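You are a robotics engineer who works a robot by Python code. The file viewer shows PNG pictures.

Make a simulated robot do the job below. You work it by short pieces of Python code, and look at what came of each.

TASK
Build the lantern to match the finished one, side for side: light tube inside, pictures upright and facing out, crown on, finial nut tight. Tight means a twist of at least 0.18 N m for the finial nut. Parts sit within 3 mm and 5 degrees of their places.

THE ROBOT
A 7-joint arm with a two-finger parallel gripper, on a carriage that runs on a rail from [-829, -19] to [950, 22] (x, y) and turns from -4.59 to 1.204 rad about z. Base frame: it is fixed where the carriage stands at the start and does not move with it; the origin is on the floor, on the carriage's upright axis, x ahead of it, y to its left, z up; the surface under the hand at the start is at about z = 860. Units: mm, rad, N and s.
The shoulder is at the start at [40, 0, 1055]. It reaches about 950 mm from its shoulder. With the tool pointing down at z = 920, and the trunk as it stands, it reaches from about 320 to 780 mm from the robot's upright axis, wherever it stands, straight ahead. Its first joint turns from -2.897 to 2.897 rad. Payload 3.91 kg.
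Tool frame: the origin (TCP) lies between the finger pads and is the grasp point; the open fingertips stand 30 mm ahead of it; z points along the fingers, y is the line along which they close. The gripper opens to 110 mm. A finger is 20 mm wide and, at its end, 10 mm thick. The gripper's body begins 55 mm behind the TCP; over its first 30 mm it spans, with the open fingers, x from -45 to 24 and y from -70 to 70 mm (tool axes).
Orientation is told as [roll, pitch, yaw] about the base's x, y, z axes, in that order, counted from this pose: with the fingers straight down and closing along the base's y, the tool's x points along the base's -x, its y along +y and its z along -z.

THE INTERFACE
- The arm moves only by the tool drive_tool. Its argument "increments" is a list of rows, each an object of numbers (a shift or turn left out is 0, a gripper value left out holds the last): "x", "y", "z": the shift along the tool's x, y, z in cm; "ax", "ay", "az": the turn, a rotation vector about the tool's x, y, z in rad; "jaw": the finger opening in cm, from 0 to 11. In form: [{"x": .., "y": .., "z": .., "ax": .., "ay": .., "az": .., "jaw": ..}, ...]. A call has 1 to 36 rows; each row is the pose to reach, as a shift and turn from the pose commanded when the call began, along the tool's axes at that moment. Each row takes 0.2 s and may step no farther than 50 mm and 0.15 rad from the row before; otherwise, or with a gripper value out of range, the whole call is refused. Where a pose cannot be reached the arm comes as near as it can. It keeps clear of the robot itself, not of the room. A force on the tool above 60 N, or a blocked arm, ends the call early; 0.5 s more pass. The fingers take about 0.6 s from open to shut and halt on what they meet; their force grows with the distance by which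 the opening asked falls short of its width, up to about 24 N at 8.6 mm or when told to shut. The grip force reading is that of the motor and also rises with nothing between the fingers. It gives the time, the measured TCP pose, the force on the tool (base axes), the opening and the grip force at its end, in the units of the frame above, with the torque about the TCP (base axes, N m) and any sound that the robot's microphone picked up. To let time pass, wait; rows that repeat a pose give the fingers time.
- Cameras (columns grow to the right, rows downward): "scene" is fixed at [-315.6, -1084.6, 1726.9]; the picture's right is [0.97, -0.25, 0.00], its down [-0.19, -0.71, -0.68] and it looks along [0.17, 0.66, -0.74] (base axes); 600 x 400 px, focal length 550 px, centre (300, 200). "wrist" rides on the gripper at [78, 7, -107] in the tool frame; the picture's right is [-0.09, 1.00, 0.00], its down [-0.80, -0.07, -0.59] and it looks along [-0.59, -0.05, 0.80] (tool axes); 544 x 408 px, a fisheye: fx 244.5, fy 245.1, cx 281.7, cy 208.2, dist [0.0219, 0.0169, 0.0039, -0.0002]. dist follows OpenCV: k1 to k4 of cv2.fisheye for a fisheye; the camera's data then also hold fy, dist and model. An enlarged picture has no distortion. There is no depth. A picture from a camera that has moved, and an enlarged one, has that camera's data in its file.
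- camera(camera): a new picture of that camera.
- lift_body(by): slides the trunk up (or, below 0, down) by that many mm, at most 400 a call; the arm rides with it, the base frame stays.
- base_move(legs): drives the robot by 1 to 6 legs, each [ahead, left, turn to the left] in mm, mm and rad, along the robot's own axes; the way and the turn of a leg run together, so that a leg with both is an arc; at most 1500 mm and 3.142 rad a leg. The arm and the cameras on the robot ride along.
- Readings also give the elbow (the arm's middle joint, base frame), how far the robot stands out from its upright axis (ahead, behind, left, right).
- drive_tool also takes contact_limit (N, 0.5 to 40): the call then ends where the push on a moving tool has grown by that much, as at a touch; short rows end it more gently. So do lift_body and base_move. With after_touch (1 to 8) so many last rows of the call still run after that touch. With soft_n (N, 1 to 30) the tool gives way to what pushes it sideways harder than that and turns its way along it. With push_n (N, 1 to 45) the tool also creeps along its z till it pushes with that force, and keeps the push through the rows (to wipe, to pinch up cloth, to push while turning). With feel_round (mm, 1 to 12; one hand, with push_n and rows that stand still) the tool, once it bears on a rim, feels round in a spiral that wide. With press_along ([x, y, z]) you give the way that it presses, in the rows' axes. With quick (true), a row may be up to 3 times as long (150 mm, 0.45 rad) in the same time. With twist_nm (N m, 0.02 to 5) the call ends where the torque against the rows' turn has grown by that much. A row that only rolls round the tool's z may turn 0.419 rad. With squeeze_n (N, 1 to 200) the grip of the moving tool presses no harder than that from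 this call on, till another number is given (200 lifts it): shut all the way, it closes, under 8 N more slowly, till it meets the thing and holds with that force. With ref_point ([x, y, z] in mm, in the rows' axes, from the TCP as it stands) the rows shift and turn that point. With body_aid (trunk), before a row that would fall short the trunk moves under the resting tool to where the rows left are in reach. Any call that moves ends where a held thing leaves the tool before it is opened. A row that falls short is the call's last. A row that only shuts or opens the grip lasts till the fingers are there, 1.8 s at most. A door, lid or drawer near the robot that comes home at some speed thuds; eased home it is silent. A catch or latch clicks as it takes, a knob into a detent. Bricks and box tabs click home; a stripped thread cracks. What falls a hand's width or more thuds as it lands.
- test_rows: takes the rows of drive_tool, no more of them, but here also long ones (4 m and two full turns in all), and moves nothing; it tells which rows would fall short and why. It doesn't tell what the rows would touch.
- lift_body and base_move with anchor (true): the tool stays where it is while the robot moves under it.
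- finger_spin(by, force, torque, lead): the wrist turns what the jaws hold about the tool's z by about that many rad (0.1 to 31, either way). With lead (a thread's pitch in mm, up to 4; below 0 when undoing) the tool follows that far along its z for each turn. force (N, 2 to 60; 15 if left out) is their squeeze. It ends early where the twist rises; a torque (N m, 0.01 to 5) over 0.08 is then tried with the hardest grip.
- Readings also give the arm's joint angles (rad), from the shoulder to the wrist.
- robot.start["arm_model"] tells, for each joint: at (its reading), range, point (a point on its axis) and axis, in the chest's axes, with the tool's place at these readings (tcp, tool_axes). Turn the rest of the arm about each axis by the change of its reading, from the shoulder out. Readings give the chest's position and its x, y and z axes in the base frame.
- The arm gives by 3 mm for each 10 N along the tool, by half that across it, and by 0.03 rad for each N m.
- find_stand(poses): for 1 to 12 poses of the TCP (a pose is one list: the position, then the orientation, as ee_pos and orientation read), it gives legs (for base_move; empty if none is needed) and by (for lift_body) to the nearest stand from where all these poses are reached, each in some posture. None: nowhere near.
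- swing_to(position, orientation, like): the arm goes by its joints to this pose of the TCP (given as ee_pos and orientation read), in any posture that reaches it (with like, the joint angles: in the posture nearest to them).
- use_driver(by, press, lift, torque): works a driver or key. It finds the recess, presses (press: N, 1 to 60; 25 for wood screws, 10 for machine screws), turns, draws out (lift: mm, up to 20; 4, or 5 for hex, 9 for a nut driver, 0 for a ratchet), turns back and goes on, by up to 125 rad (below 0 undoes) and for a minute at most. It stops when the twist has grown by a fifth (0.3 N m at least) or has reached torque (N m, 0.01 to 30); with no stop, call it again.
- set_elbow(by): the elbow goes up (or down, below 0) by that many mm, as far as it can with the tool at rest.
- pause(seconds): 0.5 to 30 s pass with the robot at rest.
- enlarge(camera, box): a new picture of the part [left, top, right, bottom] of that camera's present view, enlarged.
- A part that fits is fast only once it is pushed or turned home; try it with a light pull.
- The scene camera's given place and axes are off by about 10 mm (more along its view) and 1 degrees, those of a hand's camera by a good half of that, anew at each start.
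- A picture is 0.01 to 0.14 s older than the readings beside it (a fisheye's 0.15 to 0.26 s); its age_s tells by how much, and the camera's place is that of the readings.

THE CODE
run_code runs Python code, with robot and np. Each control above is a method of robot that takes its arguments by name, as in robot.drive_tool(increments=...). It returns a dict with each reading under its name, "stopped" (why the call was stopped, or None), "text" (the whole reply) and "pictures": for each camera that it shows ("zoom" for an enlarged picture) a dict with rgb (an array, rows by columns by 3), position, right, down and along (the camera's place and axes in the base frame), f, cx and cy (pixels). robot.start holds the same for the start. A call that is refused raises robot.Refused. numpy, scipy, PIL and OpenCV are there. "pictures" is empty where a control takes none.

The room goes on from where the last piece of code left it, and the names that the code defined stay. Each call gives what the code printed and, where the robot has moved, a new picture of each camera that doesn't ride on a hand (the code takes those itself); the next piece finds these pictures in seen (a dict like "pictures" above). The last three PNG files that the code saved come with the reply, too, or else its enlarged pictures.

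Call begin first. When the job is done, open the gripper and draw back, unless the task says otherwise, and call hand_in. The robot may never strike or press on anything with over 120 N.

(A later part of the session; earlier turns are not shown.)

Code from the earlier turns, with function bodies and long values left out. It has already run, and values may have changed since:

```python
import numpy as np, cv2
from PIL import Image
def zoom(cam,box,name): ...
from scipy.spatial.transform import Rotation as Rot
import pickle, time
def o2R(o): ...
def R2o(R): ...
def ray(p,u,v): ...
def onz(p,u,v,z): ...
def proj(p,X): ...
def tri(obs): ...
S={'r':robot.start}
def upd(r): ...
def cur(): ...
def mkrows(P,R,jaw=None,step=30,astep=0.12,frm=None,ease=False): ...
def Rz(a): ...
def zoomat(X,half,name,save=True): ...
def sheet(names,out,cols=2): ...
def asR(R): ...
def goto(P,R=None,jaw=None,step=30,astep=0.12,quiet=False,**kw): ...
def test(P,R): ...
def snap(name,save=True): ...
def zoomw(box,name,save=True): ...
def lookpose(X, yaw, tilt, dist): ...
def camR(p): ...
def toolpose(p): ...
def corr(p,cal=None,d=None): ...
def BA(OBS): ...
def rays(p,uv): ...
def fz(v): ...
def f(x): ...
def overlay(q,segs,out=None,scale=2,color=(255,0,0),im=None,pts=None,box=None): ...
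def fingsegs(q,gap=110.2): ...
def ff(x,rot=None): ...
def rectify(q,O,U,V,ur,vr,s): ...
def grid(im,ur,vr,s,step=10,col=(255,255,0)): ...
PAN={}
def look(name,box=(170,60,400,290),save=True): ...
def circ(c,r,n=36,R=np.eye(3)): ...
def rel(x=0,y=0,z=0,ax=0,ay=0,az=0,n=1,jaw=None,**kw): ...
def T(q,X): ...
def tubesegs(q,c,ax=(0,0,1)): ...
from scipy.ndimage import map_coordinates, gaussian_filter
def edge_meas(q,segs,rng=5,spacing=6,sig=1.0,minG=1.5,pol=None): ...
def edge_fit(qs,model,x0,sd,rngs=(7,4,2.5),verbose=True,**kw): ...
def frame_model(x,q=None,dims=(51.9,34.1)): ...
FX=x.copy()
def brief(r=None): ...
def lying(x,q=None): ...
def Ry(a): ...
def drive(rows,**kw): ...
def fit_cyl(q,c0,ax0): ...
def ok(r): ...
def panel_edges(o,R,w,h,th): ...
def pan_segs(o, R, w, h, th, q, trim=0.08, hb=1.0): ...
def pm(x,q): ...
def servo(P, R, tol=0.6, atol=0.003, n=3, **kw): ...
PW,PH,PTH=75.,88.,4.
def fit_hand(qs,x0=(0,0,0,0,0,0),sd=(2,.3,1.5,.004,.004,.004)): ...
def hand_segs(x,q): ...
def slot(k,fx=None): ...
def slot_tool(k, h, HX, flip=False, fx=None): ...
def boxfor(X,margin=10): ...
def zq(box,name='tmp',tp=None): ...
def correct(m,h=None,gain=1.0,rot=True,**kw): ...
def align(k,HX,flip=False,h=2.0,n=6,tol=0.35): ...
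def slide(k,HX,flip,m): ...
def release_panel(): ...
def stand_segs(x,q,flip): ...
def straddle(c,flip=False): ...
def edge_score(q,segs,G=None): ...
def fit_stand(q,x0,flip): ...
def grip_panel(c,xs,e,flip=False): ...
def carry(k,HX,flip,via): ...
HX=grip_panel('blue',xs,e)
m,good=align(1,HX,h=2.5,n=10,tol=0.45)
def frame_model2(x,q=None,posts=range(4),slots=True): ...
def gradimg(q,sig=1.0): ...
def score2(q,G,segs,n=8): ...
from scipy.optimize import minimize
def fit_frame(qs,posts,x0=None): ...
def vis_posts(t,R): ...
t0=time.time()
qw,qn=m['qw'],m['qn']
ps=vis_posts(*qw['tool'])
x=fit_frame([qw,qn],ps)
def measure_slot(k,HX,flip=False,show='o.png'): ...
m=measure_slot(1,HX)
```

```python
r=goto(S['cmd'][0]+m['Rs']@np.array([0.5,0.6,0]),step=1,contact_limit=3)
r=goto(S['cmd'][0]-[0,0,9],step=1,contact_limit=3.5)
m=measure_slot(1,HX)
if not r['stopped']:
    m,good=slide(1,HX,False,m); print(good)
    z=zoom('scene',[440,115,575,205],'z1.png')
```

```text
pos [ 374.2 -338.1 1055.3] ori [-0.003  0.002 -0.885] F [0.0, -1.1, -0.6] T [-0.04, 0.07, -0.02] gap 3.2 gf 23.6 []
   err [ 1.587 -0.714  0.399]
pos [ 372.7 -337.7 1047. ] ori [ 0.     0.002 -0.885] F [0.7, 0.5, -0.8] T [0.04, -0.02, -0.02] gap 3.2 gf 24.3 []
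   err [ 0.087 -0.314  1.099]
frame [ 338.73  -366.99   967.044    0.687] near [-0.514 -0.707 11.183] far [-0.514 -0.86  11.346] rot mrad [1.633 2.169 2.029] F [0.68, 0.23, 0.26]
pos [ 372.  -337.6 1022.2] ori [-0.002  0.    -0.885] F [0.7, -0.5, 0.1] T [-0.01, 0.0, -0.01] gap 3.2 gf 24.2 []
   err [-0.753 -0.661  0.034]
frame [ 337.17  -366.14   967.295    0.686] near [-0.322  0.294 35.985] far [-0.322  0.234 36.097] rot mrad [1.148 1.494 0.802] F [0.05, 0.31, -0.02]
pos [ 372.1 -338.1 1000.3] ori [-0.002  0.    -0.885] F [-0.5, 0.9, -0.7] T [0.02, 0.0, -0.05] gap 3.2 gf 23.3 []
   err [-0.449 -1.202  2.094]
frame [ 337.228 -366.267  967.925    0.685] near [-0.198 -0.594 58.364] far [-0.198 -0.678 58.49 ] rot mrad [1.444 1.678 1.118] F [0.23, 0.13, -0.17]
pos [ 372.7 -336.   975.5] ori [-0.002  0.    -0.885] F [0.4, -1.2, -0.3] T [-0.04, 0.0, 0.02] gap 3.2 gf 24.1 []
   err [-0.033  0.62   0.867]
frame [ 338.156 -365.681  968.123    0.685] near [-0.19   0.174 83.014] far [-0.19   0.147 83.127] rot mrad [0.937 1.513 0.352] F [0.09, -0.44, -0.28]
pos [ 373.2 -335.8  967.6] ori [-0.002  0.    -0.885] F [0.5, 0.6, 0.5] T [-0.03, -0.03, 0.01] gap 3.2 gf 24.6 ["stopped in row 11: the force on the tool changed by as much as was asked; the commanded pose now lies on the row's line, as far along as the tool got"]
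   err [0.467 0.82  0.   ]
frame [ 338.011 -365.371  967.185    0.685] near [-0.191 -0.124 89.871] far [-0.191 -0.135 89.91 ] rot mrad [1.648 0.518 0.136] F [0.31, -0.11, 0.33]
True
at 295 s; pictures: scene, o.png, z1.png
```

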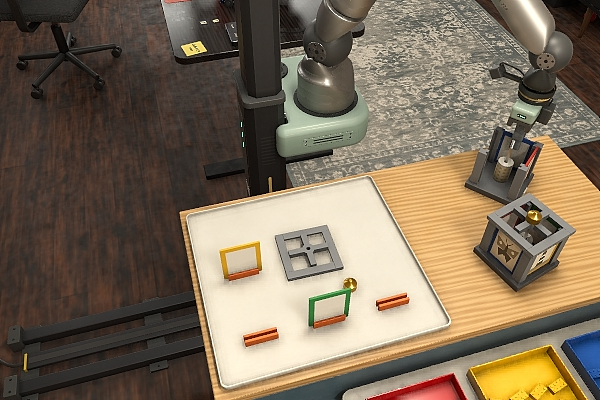

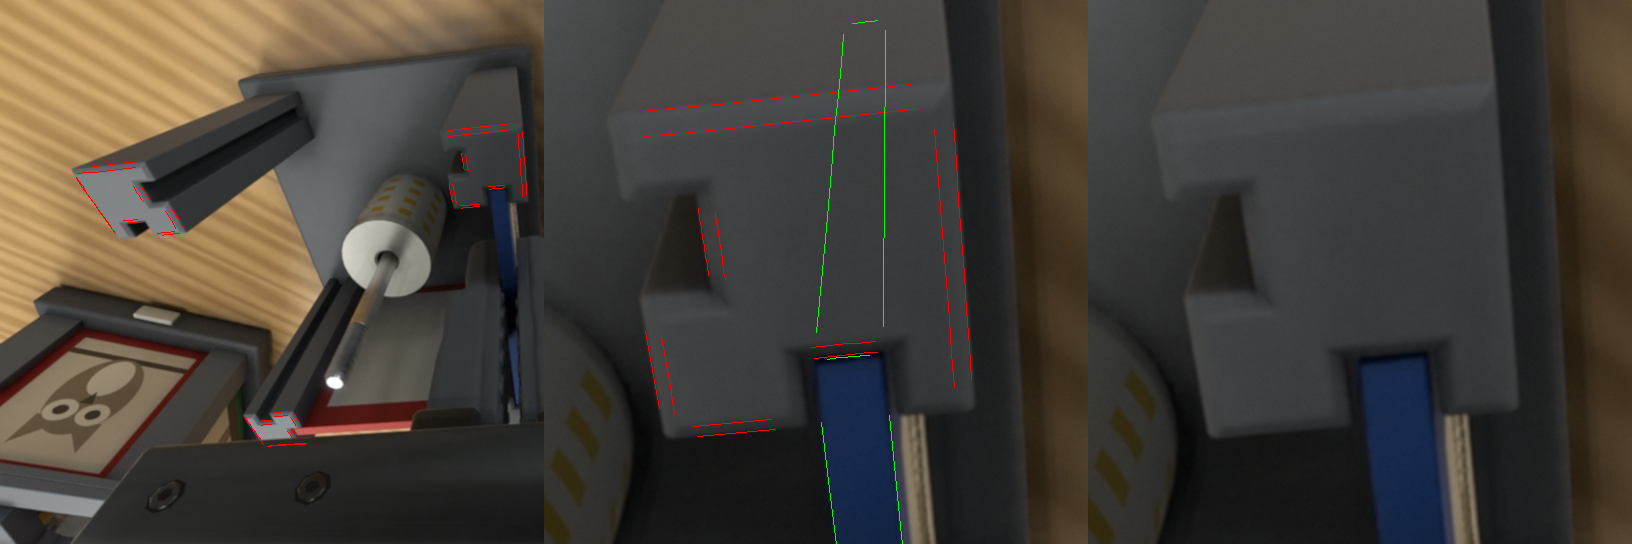

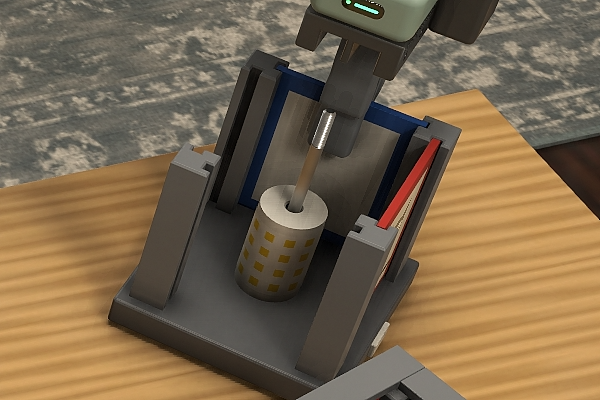

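```python
def straddle(c,flip=False):
    px=PAN[c]; yaw=px[3]-(np.pi if flip else 0); x0=[px[0],px[1]+1,953.2,0.031,0,0]
    tx=test([x0[0],x0[1],1040],[0,0,yaw]); print(tx); assert 'every row' in tx
    ok(goto([x0[0],x0[1],1040],[0,0,yaw],jaw=30,step=30))
    ok(goto([x0[0],x0[1],998],step=12))
    q=look(c+'0',(170,50,400,280),False)
    x=fit_stand(q,x0,flip)
    a=np.array(overlay(q,stand_segs(x,q,flip)))[:,350:750]
    t,R=q['tool']; Rg=o2R([0,0,x[3]-(np.pi if flip else 0)])
    ok(goto(S['cmd'][0]+np.array([x[0],x[1],954.7])-t,Rg@R.T@S['cmd'][1],step=6,contact_limit=3))
    q=look(c+'1',(170,40,400,270),False)
    x=fit_stand(q,x,flip)
    t,R=q['tool']; e=R.T@(x[:3]-t); print('in tool',e,'ori',R2o(R),S['r']['joint angles'])
    sheet([a,np.array(overlay(q,stand_segs(x,q,flip)))[:,350:750]],'o.png')
    return x,e
release_panel()
ok(goto([100,-450,1070],[0,0,-0.4],step=30))
xs,e=straddle('yellow')
```

```text
pos [ 373.3 -335.8  967.6] ori [-0.002  0.    -0.885] F [0.1, 0.5, 0.8] T [-0.04, -0.03, 0.0] gap 3.2 gf 23.7 []
pos [ 373.9 -336.5  968.1] ori [-0.003 -0.002 -0.885] F [-0.4, -1.0, -0.1] T [-0.05, 0.02, -0.03] gap 16.2 gf 0.1 []
pos [ 372.  -335.6 1015.4] ori [-0.003 -0.002 -0.885] F [0.2, -0.4, 0.2] T [-0.01, -0.02, 0.01] gap 16.2 gf 0.0 []
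   err [-0.733  1.02   0.4  ]
pos [ 372.3 -337.2 1069.9] ori [-0.003 -0.001 -0.885] F [-0.4, -0.9, 0.2] T [-0.01, -0.01, 0.0] gap 16.2 gf 0.0 []
   err [-0.433 -0.58  -0.1  ]
pos [ 101.1 -448.4 1070.9] ori [-0.001  0.    -0.404] F [0.5, 0.1, 0.1] T [-0.01, -0.01, 0.0] gap 16.2 gf 0.1 []
   err [1.1 1.6 0.9]
every row is in reach
pos [-265.8 -465.3 1040.1] ori [0.003 0.008 0.028] F [0.9, 0.4, 0.0] T [-0.02, 0.02, 0.0] gap 30.2 gf 0.0 []
   err [0.736 1.095 0.1  ]
pos [-267.9 -466.  1001.8] ori [0.003 0.01  0.026] F [-0.2, 0.4, 0.2] T [0.0, 0.05, -0.01] gap 30.2 gf 0.2 []
   err [-1.364  0.395  3.8  ]
yellow0 tool [-267.539 -465.905 1001.671] [0.004 0.009 0.027] vs cmd [-1.003  0.489  3.671] F [0.32, 0.02, -0.22]
  fit [-266.63  -465.282  953.491    0.029    0.004    0.   ] n 136 rms 0.62
pos [-266.7 -466.   952.9] ori [-0.001  0.001  0.028] F [-0.2, -0.7, 0.5] T [0.01, -0.02, 0.01] gap 30.2 gf 0.1 []
   err [-1.073 -0.229  1.871]
yellow1 tool [-266.423 -465.924  953.975] [-0.     0.001  0.028] vs cmd [-0.796 -0.153  2.946] F [0.16, 0.22, -0.2]
  fit [-266.722 -465.67   953.427    0.03     0.001   -0.   ] n 173 rms 0.76
in tool [0.292 0.263 0.548] ori [-0.     0.001  0.028] [1.967, 0.62, -0.262, 1.611, 0.187, 0.935, -2.321]
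at 309 s; pictures: scene, o.png
```

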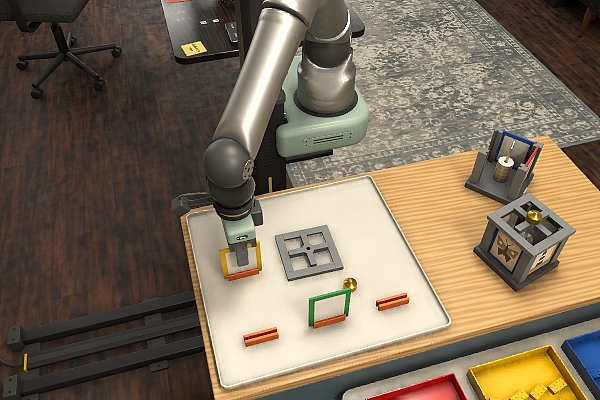

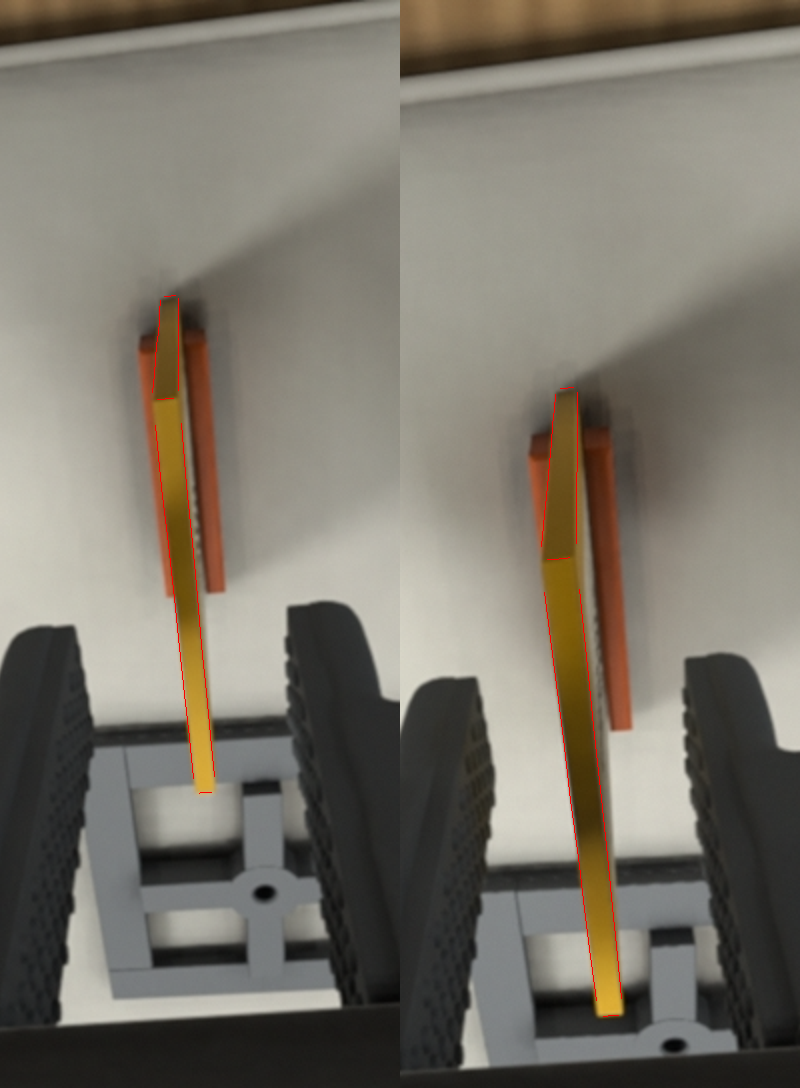

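```python
def align(k,HX,flip=False,h=1.5,n=8,tol=0.5):
    for i in range(n):
        m=measure_slot(k,HX,flip)
        e=max(np.abs(m['near'][:2]).max(),np.abs(m['far'][:2]).max())
        if e<tol and abs(m['near'][2]+h)<1.6: return m,True
        if i<n-1: correct(m,h,gain=0.6,rot=np.abs(m['rv']).max()>0.006)
    return m,False
HX=grip_panel('yellow',xs,e)
carry(2,HX,False,0.3)
m,good=align(2,HX); print(good)
if good:
    r=goto(S['cmd'][0]-[0,0,12],step=1,contact_limit=3.5)
    m=measure_slot(2,HX)
```

```text
pos [-267.  -466.   953.3] ori [-0.001 -0.007  0.026] F [-0.4, 0.2, 0.1] T [0.02, 0.01, -0.03] gap 10.4 gf 0.1 []
pos [-267.  -466.   953.3] ori [-0.001 -0.007  0.026] F [1.1, 0.0, 0.1] T [-0.02, 0.04, -0.01] gap 3.3 gf 24.5 []
pos [-266.5 -465.3  979.9] ori [-0.003 -0.007  0.026] F [0.3, 0.7, -0.8] T [-0.02, -0.01, -0.02] gap 3.3 gf 23.2 []
   err [-0.873  0.471  2.871]
yellow4 tool [-266.629 -465.448  980.386] [-0.002 -0.008  0.028] vs cmd [-1.002  0.323  3.357] F [0.12, -0.4, -0.2]
  fit [-0.761 -0.21   2.867  0.     0.007  0.001] n 293 rms 0.67
[ 308.617 -332.123 1070.299] [ 0.    -0.007  0.687]
pos [-266.2 -464.9 1089.9] ori [-0.001 -0.007  0.026] F [0.7, -0.1, -0.2] T [-0.03, 0.03, 0.0] gap 3.3 gf 24.4 []
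   err [-0.573  0.871  4.9  ]
pos [  80.8 -439.5 1110.7] ori [0.    0.007 0.302] F [-0.2, -0.2, -0.9] T [-0.01, 0.02, -0.02] gap 3.3 gf 24.2 []
   err [0.8 0.5 0.7]
every row is in reach
pos [ 310.8 -332.2 1110.5] ori [0.001 0.    0.686] F [0.4, -0.3, -0.3] T [-0.01, 0.03, -0.05] gap 3.3 gf 23.9 []
   err [ 2.183 -0.077  0.5  ]
pos [ 309.5 -330.6 1071.1] ori [0.    0.    0.686] F [0.4, 0.1, -0.1] T [0.0, 0.0, -0.01] gap 3.3 gf 24.3 []
   err [0.883 1.523 0.801]
[1.101, 0.162, 0.236, 1.939, -0.042, 1.045, -1.532]
frame [ 337.693 -366.553  967.626    0.686] near [ -0.382  -0.319 -13.588] far [ -0.38   -0.425 -13.124] rot mrad [0.598 6.187 1.404] F [0.27, -0.26, -0.9]
frame [ 338.382 -366.319  966.943    0.686] near [ 1.126  0.241 -3.621] far [ 1.126  0.204 -3.679] rot mrad [-3.32  -0.775  0.483] F [0.04, 0.21, 0.02]
frame [ 338.504 -367.175  967.439    0.685] near [ 0.53  -0.578 -0.923] far [ 0.53  -0.623 -1.015] rot mrad [-4.279 -1.224  0.599] F [-0.35, 0.29, -0.25]
frame [ 338.373 -366.084  967.503    0.686] near [-0.279 -0.034 -0.862] far [-0.279 -0.079 -0.972] rot mrad [-3.55  -1.468  0.61 ] F [-0.46, -0.36, -0.45]
True
pos [ 310.1 -330.5 1048.7] ori [ 0.004 -0.01   0.686] F [0.2, -0.1, -0.2] T [0.03, -0.03, 0.02] gap 3.3 gf 24.1 []
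   err [1.599 1.098 1.38 ]
frame [ 338.213 -365.993  967.586    0.686] near [-0.855  0.355 10.619] far [-0.855  0.3   10.469] rot mrad [-3.2   -1.998  0.726] F [0.05, -0.24, -0.18]
at 332 s; pictures: scene, h.png, o.png
```

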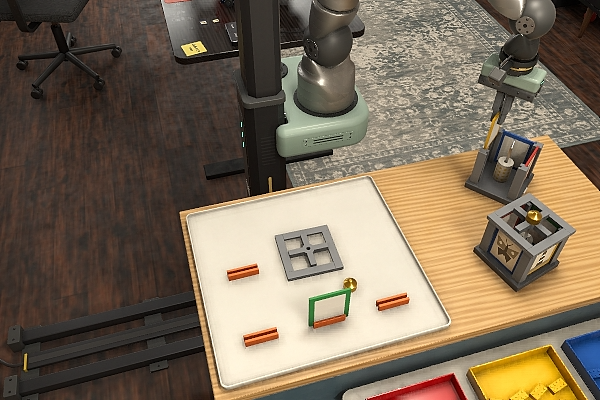

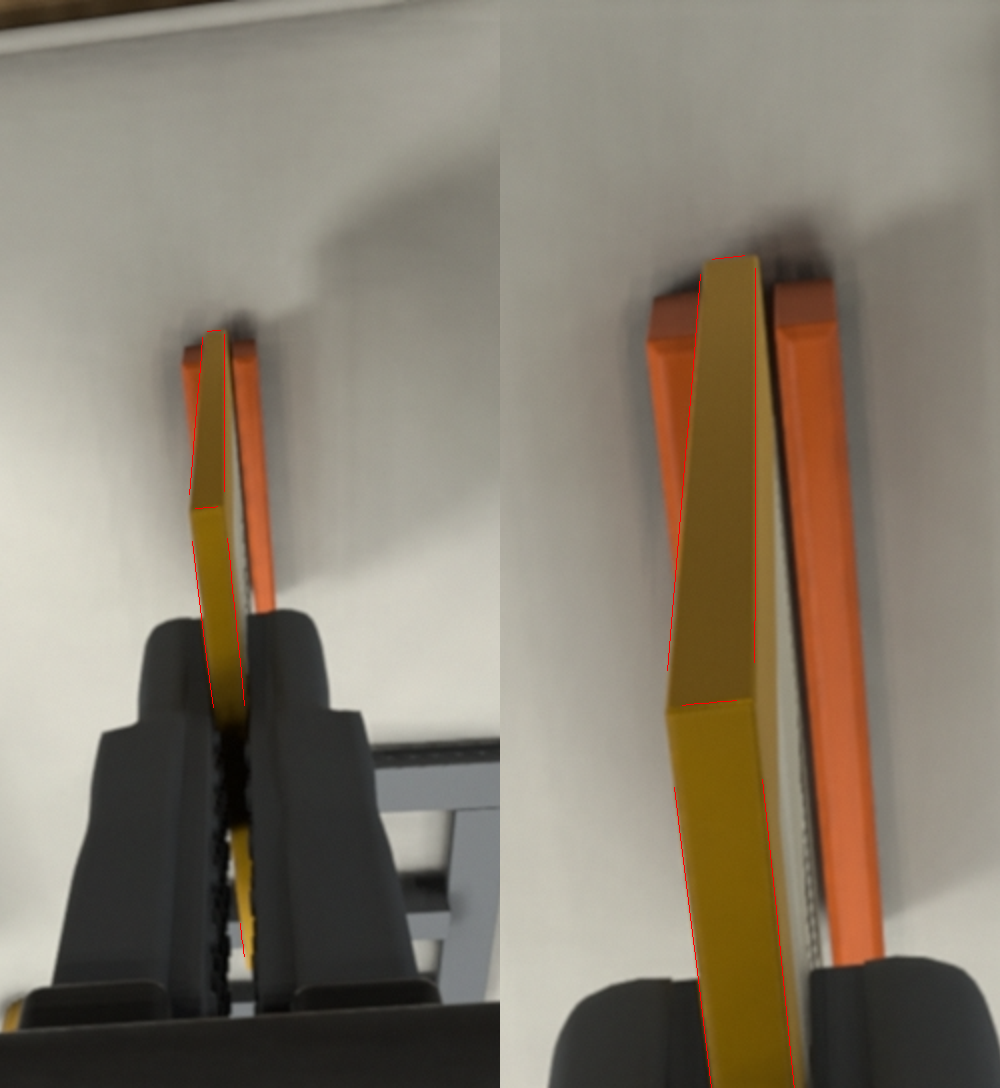

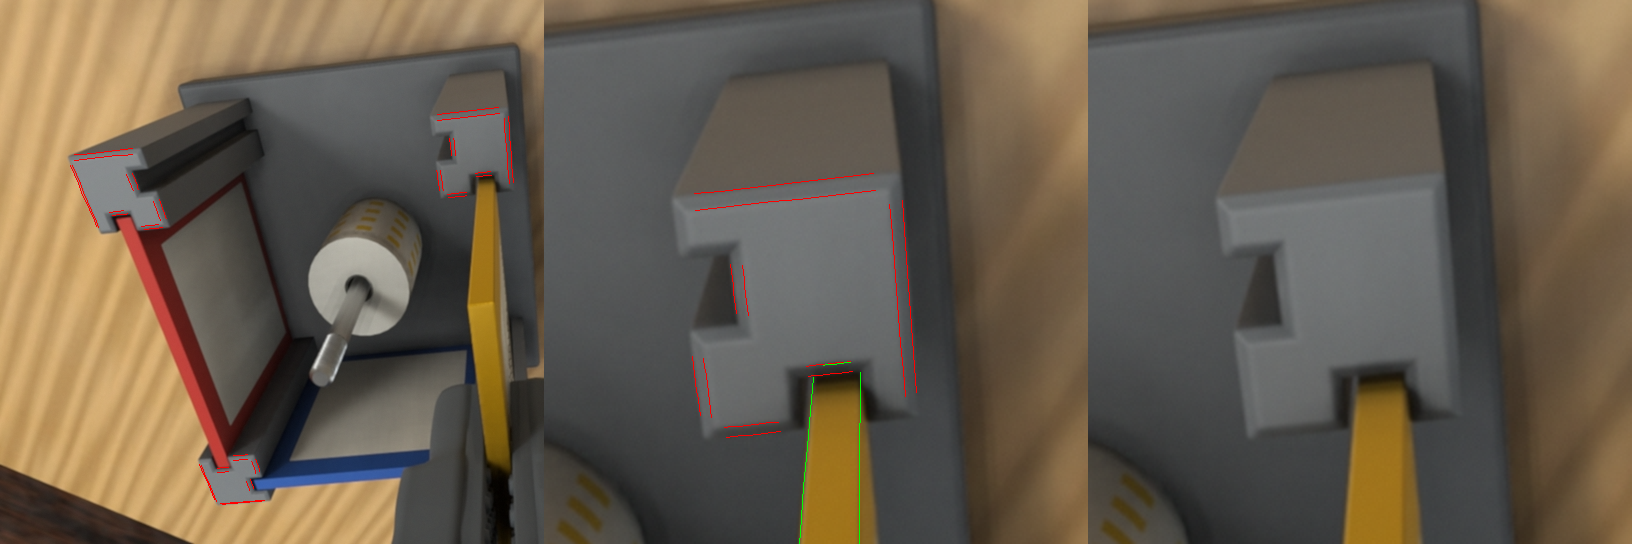

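```python
m,good=slide(2,HX,False,m); print(good)
z=zoom('scene',[440,115,575,205],'z1.png')
```

```text
pos [ 308.8 -331.5 1024.1] ori [ 0.004 -0.008  0.686] F [-0.2, -0.2, -0.5] T [0.03, 0.0, 0.02] gap 3.3 gf 23.6 []
   err [0.526 0.495 1.236]
frame [ 338.044 -366.581  967.386    0.686] near [-0.114  0.327 34.424] far [-0.114  0.273 34.38 ] rot mrad [-3.969 -0.585  0.713] F [0.36, -0.02, -0.4]
pos [ 308.5 -331.2  996.9] ori [ 0.004 -0.008  0.686] F [-1.4, 0.2, -0.4] T [0.03, -0.02, -0.04] gap 3.3 gf 23.8 []
   err [ 0.175  0.947 -0.366]
frame [ 337.701 -365.447  967.234    0.685] near [-0.181 -0.219 60.919] far [-0.181 -0.276 60.836] rot mrad [-3.407 -1.12   0.758] F [0.08, -0.1, 0.03]
pos [ 307.9 -330.9  978.9] ori [ 0.004 -0.01   0.686] F [2.2, 0.1, -0.9] T [-0.01, -0.03, -0.01] gap 3.3 gf 23.6 ["stopped in row 8: the force on the tool changed by as much as was asked; the commanded pose now lies on the row's line, as far along as the tool got"]
   err [-0.296  1.214  0.004]
frame [ 337.242 -366.476  968.134    0.686] near [-0.207  0.402 80.265] far [-0.206  0.394 80.085] rot mrad [-3.199 -2.405  0.108] F [1.85, 1.04, -0.41]
False
at 340 s; pictures: scene, o.png, z1.png
```

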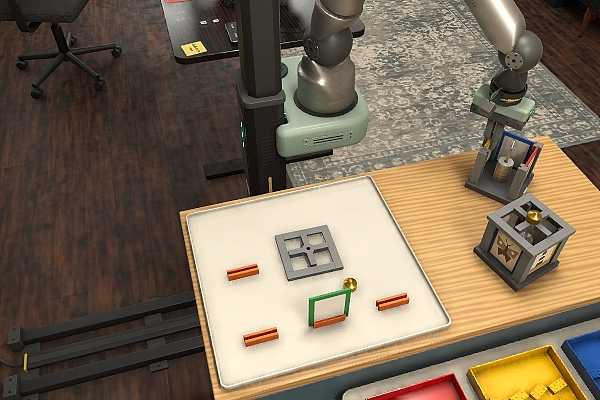

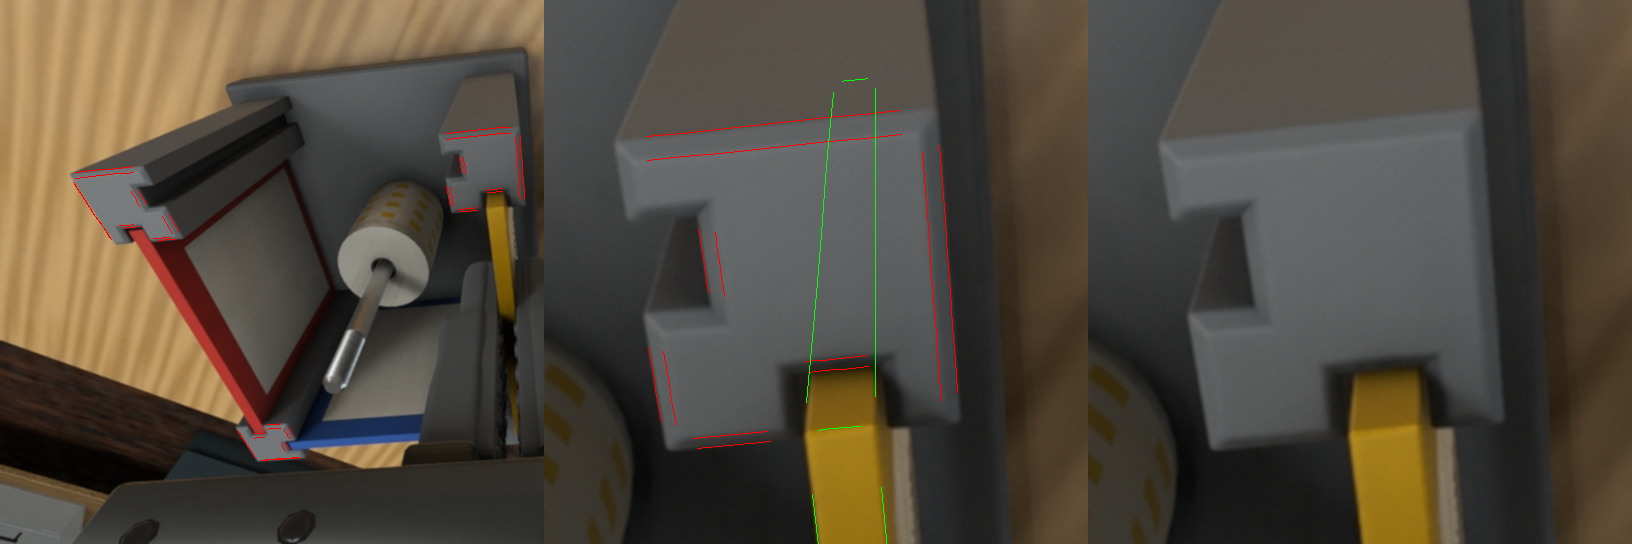

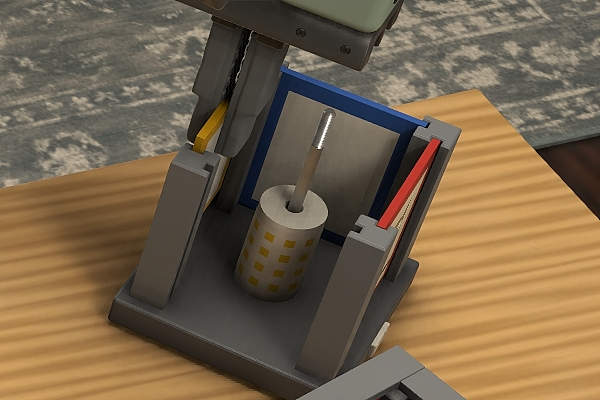

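```python
r=goto(S['cmd'][0]+[0.5,0.25,0],step=1)
r=goto(S['cmd'][0]-[0,0,14],step=1,contact_limit=3.5)
m=measure_slot(2,HX)
```

```text
pos [ 307.9 -331.   979.1] ori [ 0.004 -0.01   0.686] F [1.2, 0.2, -1.5] T [0.01, -0.03, -0.01] gap 3.3 gf 23.9 []
   err [-0.796  0.864  0.204]
pos [ 309.  -332.   969.1] ori [ 0.004 -0.01   0.686] F [0.6, -0.5, -0.9] T [-0.03, -0.03, -0.02] gap 3.3 gf 24.4 ["stopped in row 12: the force on the tool changed by as much as was asked; the commanded pose now lies on the row's line, as far along as the tool got"]
   err [ 0.304 -0.136  0.   ]
frame [ 338.092 -366.406  966.934    0.685] near [-0.27   0.484 88.559] far [-0.269  0.481 88.354] rot mrad [-1.328 -2.724  0.038] F [1.69, -0.53, -0.83]
at 344 s; pictures: scene, o.png
```

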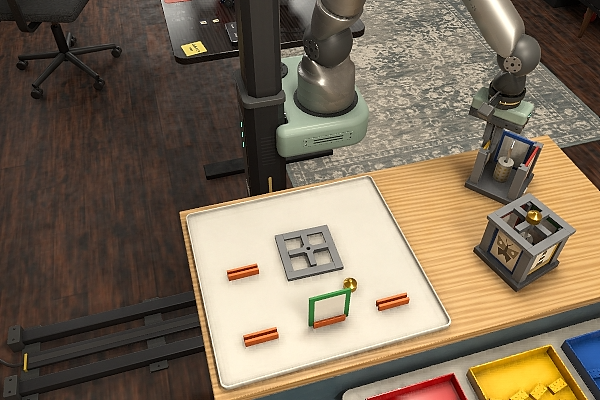

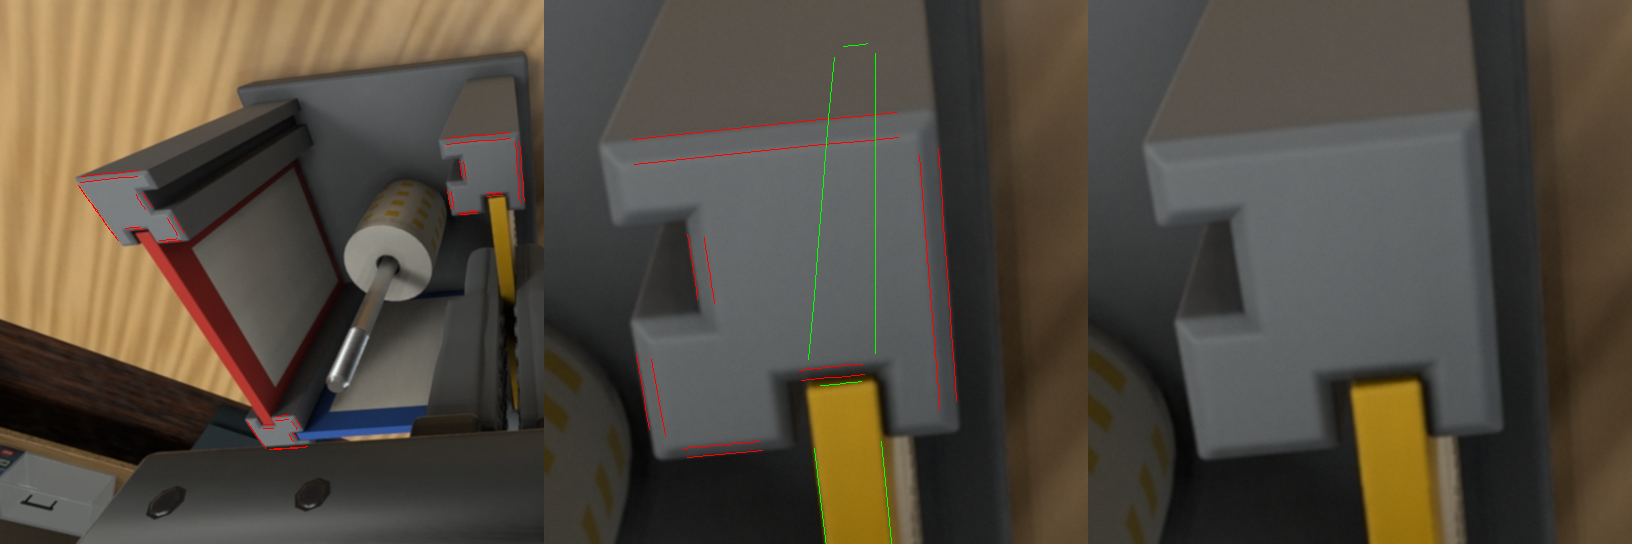

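```python
rel(jaw=2); rel(jaw=16)
m=measure_slot(2,HX,show='h.png')
release_panel()
z=zoom('scene',[440,115,575,205],'z1.png')
ok(goto([150,-430,1070],[0,0,-1.0],step=30))
ok(goto([0,-520,1070],[0,0,-2.2],step=30))
xs,e=straddle('green',True)
```

```text
pos [ 308.3 -331.2  969.1] ori [ 0.002 -0.01   0.685] F [2.9, 0.3, -0.4] T [-0.06, -0.07, -0.01] gap 3.3 gf 23.7 []
pos [ 306.8 -332.5  970. ] ori [ 0.002 -0.01   0.685] F [-1.1, -0.1, 0.7] T [0.04, 0.02, 0.02] gap 16.2 gf 0.0 []
frame [ 337.387 -367.242  967.124    0.684] near [ 0.375  1.333 88.45 ] far [ 0.375  1.338 88.246] rot mrad [-1.729 -2.728 -0.071] F [0.4, -0.06, -0.01]
pos [ 306.5 -331.6  969.2] ori [ 0.002 -0.01   0.685] F [1.7, -2.1, 0.5] T [-0.01, 0.0, 0.01] gap 3.2 gf 23.8 []
pos [ 306.4 -331.5  969.1] ori [ 0.002 -0.01   0.685] F [0.2, 0.4, -0.2] T [0.01, -0.01, 0.01] gap 16.3 gf 0.0 []
pos [ 307.5 -331.6 1016.6] ori [ 0.    -0.01   0.685] F [0.1, 0.4, 0.5] T [0.0, -0.03, -0.03] gap 16.3 gf 0.1 []
   err [-1.196  0.264  1.6  ]
pos [ 308.1 -332.4 1070.5] ori [ 0.002 -0.01   0.685] F [-0.6, -1.0, -0.5] T [0.0, 0.01, -0.01] gap 16.3 gf 0.0 []
   err [-0.596 -0.536  0.5  ]
pos [ 148.8 -431.3 1072.1] ori [-0.001  0.007 -0.995] F [0.4, -0.4, 0.6] T [-0.01, 0.0, -0.01] gap 16.3 gf 0.1 []
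   err [-1.2 -1.3  2.1]
pos [   1.  -519.2 1072.2] ori [-0.003  0.003 -2.203] F [0.1, 0.0, -0.1] T [0.01, -0.01, -0.01] gap 16.3 gf 0.0 []
   err [1.  0.8 2.2]
every row is in reach
pos [-136.7 -606.2 1045.4] ori [ 0.003 -0.001 -3.114] F [-0.6, 0.6, -0.1] T [-0.03, 0.01, 0.0] gap 30.4 gf 0.0 []
   err [0.317 1.652 5.4  ]
pos [-138.  -607.7 1002.3] ori [ 0.004 -0.002 -3.111] F [1.0, 0.5, -0.1] T [0.04, -0.02, 0.0] gap 30.4 gf 0.0 []
   err [-0.983  0.152  4.3  ]
green0 tool [-138.901 -608.602 1003.085] [ 0.004 -0.002 -3.11 ] vs cmd [-1.884 -0.749  5.085] F [-0.17, 0.01, -0.37]
  fit [-137.242 -607.493  954.003    0.029   -0.001   -0.001] n 147 rms 0.47
pos [-137.9 -606.9  952. ] ori [-0.002 -0.001 -3.11 ] F [-0.2, -0.9, 0.0] T [-0.01, 0.0, 0.0] gap 30.4 gf 0.1 []
   err [-2.542 -0.157  2.385]
green1 tool [-137.668 -607.624  953.576] [-0.003 -0.001 -3.11 ] vs cmd [-2.31  -0.881  3.962] F [0.14, 0.2, -0.08]
  fit [-135.997 -608.072  956.333    0.027    0.       0.   ] n 178 rms 0.87
in tool [ 1.654  0.492 -2.76 ] ori [-0.003 -0.001 -3.11 ] [1.553, 0.853, -0.531, 1.267, 0.433, 1.136, 0.995]
at 362 s; pictures: scene, h.png, z1.png, o.png
```

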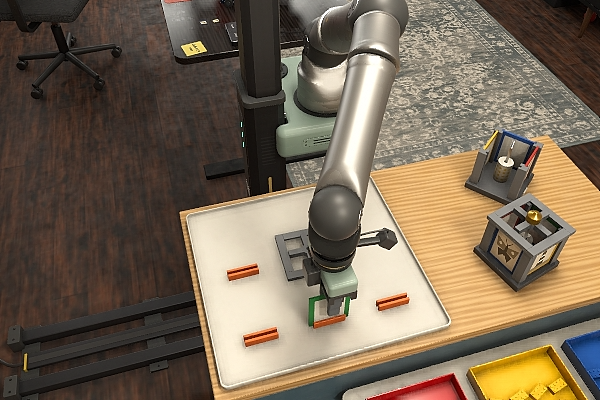

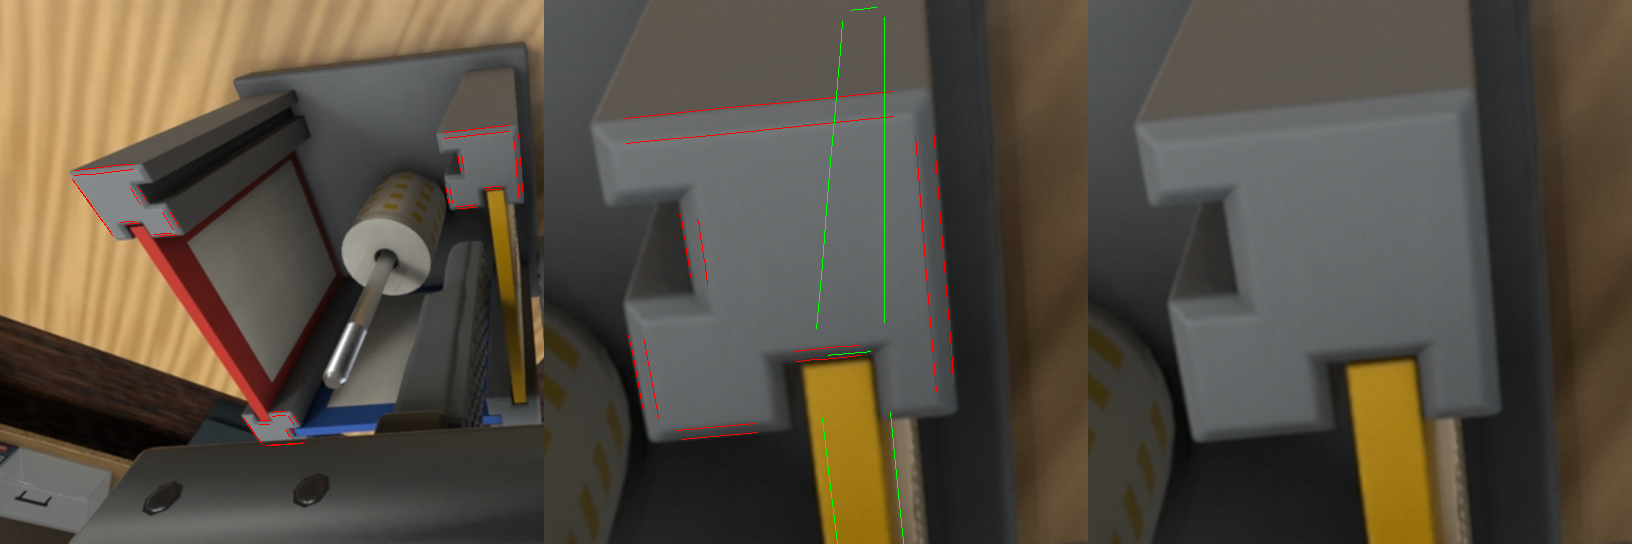

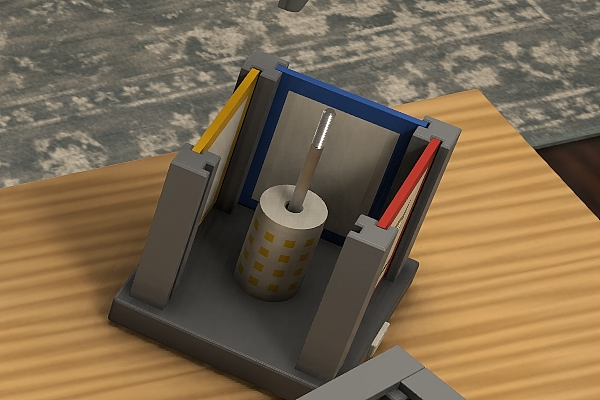

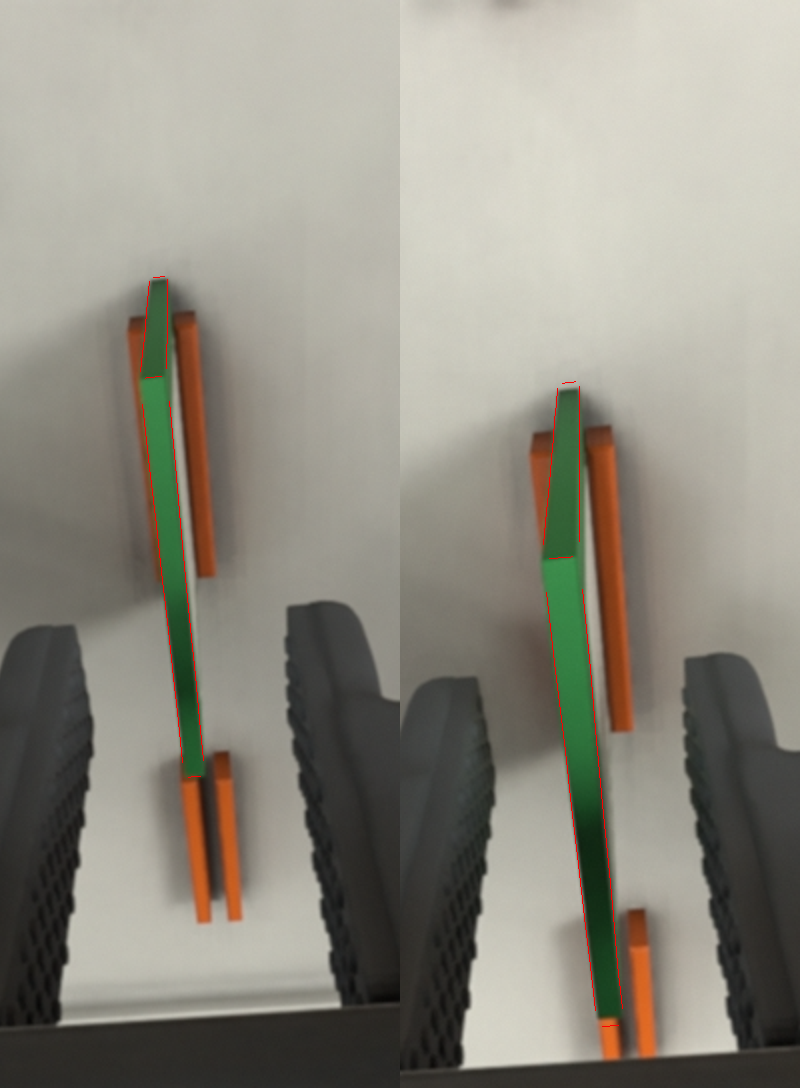

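```python
e=np.array([0.3,0.45,0.5]); xs[2]=953.3
HX=grip_panel('green',xs,e,True)
carry(3,HX,True,-1.8)
m,good=align(3,HX,True); print(good)
```

```text
pos [-137.7 -607.   952. ] ori [-0.002 -0.001 -3.11 ] F [-0.2, 0.3, -1.0] T [-0.01, -0.04, 0.03] gap 10.3 gf 0.1 []
pos [-137.7 -607.1  952. ] ori [-0.002 -0.001 -3.11 ] F [0.2, 0.3, -0.7] T [-0.03, 0.0, -0.01] gap 3.3 gf 23.5 []
pos [-135.9 -604.6  979.8] ori [-0.002 -0.001 -3.11 ] F [-0.2, 0.3, -0.7] T [0.01, -0.01, -0.02] gap 3.3 gf 23.9 []
   err [-0.542  2.143  4.185]
green4 tool [-136.287 -605.79   979.89 ] [-0.003 -0.001 -3.11 ] vs cmd [-0.929  0.954  4.275] F [0.21, 0.62, -0.2]
  fit [ 0.136 -0.11   0.996 -0.002 -0.002 -0.001] n 319 rms 0.6
[ 303.214 -395.294 1068.433] [-0.002  0.002 -0.886]
pos [-133.3 -606.  1090.8] ori [-0.004 -0.001 -3.11 ] F [-0.1, -0.3, -0.4] T [0.02, 0.04, 0.03] gap 3.3 gf 24.8 []
   err [2.058 0.743 5.8  ]
pos [  79.  -440.4 1112.4] ori [-0.008  0.006 -1.802] F [0.3, -0.7, 0.4] T [0.02, -0.02, 0.0] gap 3.3 gf 23.7 []
   err [-1.  -0.4  2.4]
every row is in reach
pos [ 303.4 -393.  1110.9] ori [-0.003  0.011 -0.889] F [-0.4, 0.7, -1.0] T [-0.03, -0.02, 0.01] gap 3.3 gf 23.9 []
   err [0.186 2.294 0.9  ]
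pos [ 304.  -396.7 1068.6] ori [-0.003  0.009 -0.89 ] F [0.2, 0.1, 0.0] T [0.02, 0.01, 0.0] gap 3.3 gf 22.9 []
   err [ 0.786 -1.406  0.167]
[0.96, 0.279, -0.024, 1.782, 0.002, 1.089, -0.094]
frame [ 338.119 -367.558  967.114    0.686] near [  0.009  -0.021 -12.798] far [  0.012  -0.34  -12.253] rot mrad [1.554 7.273 4.246] F [-0.38, -0.34, -0.03]
frame [ 337.568 -364.683  967.34     0.686] near [-0.936 -0.208 -4.076] far [-0.936 -0.004 -4.186] rot mrad [ 1.19  -1.479 -2.713] F [0.13, -0.25, -0.27]
frame [ 338.583 -366.126  967.388    0.686] near [ 0.104 -0.372 -0.979] far [ 0.104 -0.159 -1.17 ] rot mrad [ 1.35  -2.551 -2.839] F [0.26, 0.0, -0.16]
True
at 380 s; pictures: scene, h.png, o.png
```

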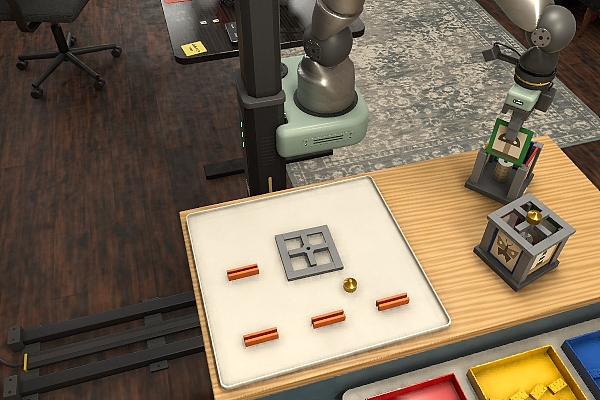

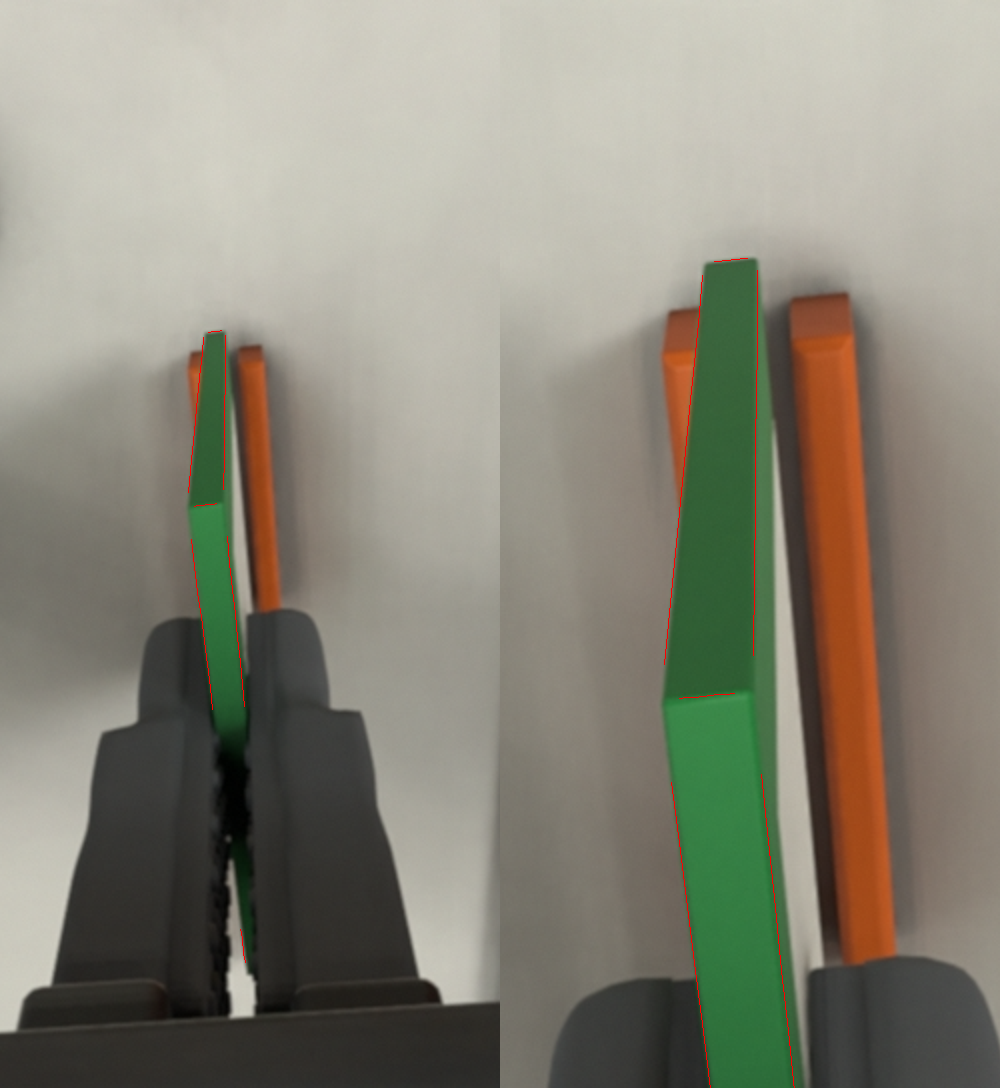

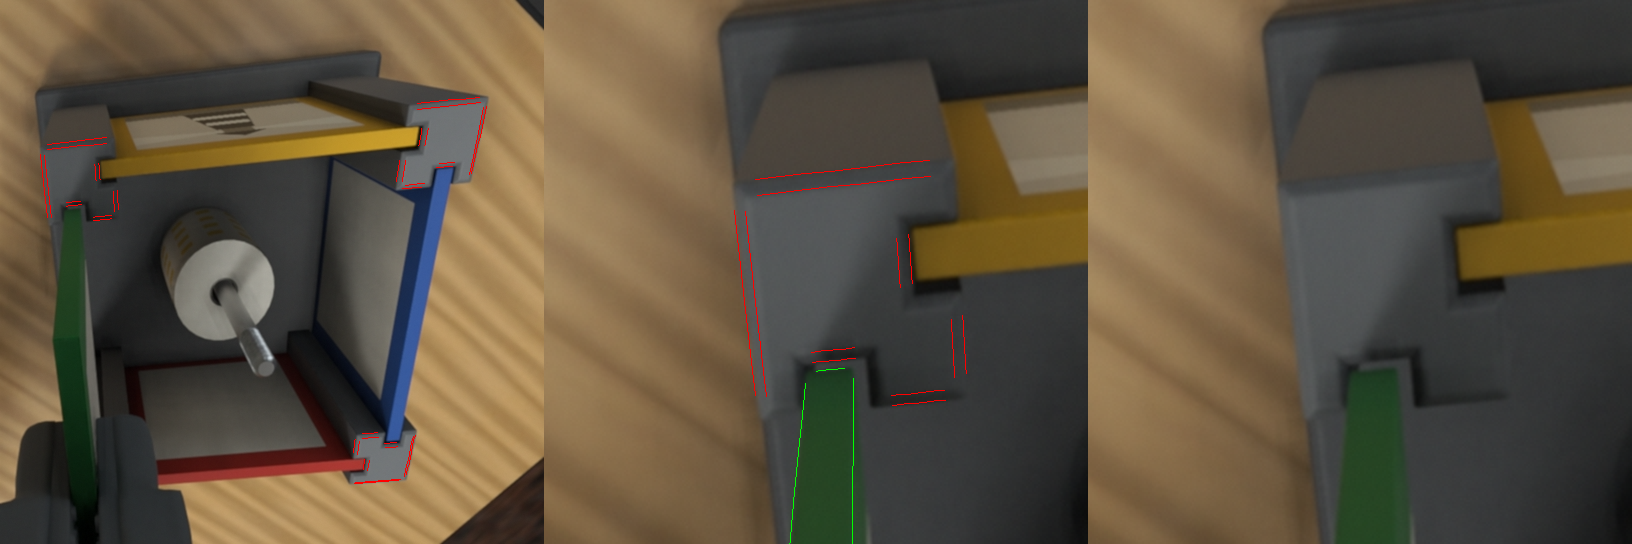

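```python
r=goto(S['cmd'][0]+m['Rs']@np.array([0,0.4,0.5]),step=1,contact_limit=3.5)
r=goto(S['cmd'][0]-[0,0,12],step=1,contact_limit=3.5)
m=measure_slot(3,HX,True)
if not r['stopped']:
    m,good=slide(3,HX,True,m); print(good)
z=zoom('scene',[440,115,575,205],'z1.png')
```

```text
pos [ 303.2 -395.2 1056.5] ori [-0.003  0.    -0.883] F [1.2, -0.7, -0.2] T [0.02, 0.02, -0.04] gap 3.3 gf 24.1 []
   err [ 0.284 -1.054 -0.276]
pos [ 302.  -394.3 1045.5] ori [-0.004 -0.004 -0.885] F [1.8, -0.9, -0.2] T [-0.14, -0.09, 0.01] gap 3.3 gf 23.9 []
   err [-0.916 -0.154  0.724]
frame [ 337.469 -366.093  967.425    0.685] near [-0.058 -0.209 10.952] far [-0.056 -0.057 10.407] rot mrad [ 0.516 -7.276 -2.028] F [1.97, -1.76, 0.14]
pos [ 302.1 -394.  1021.5] ori [-0.004 -0.002 -0.882] F [1.3, -0.1, -0.5] T [0.0, 0.02, 0.0] gap 3.3 gf 24.0 []
   err [-0.849  0.082  1.045]
frame [ 337.013 -366.39   967.894    0.686] near [-0.192  0.246 35.376] far [-0.191  0.467 35.099] rot mrad [ 0.969 -3.695 -2.942] F [0.45, -0.76, -0.28]
pos [ 303.  -392.8 1009.8] ori [-0.001 -0.008 -0.884] F [1.7, -1.5, -0.8] T [-0.07, -0.09, -0.06] gap 3.3 gf 24.2 ["stopped in row 6: the force on the tool changed by as much as was asked; the commanded pose now lies on the row's line, as far along as the tool got"]
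   err [ 0.136  1.299 -0.003]
frame [ 338.518 -365.265  967.665    0.685] near [-0.62  -0.081 47.327] far [-0.614  0.145 46.373] rot mrad [  1.352 -12.723  -3.002] F [1.84, -2.33, -0.63]
False
at 389 s; pictures: scene, o.png, z1.png
```

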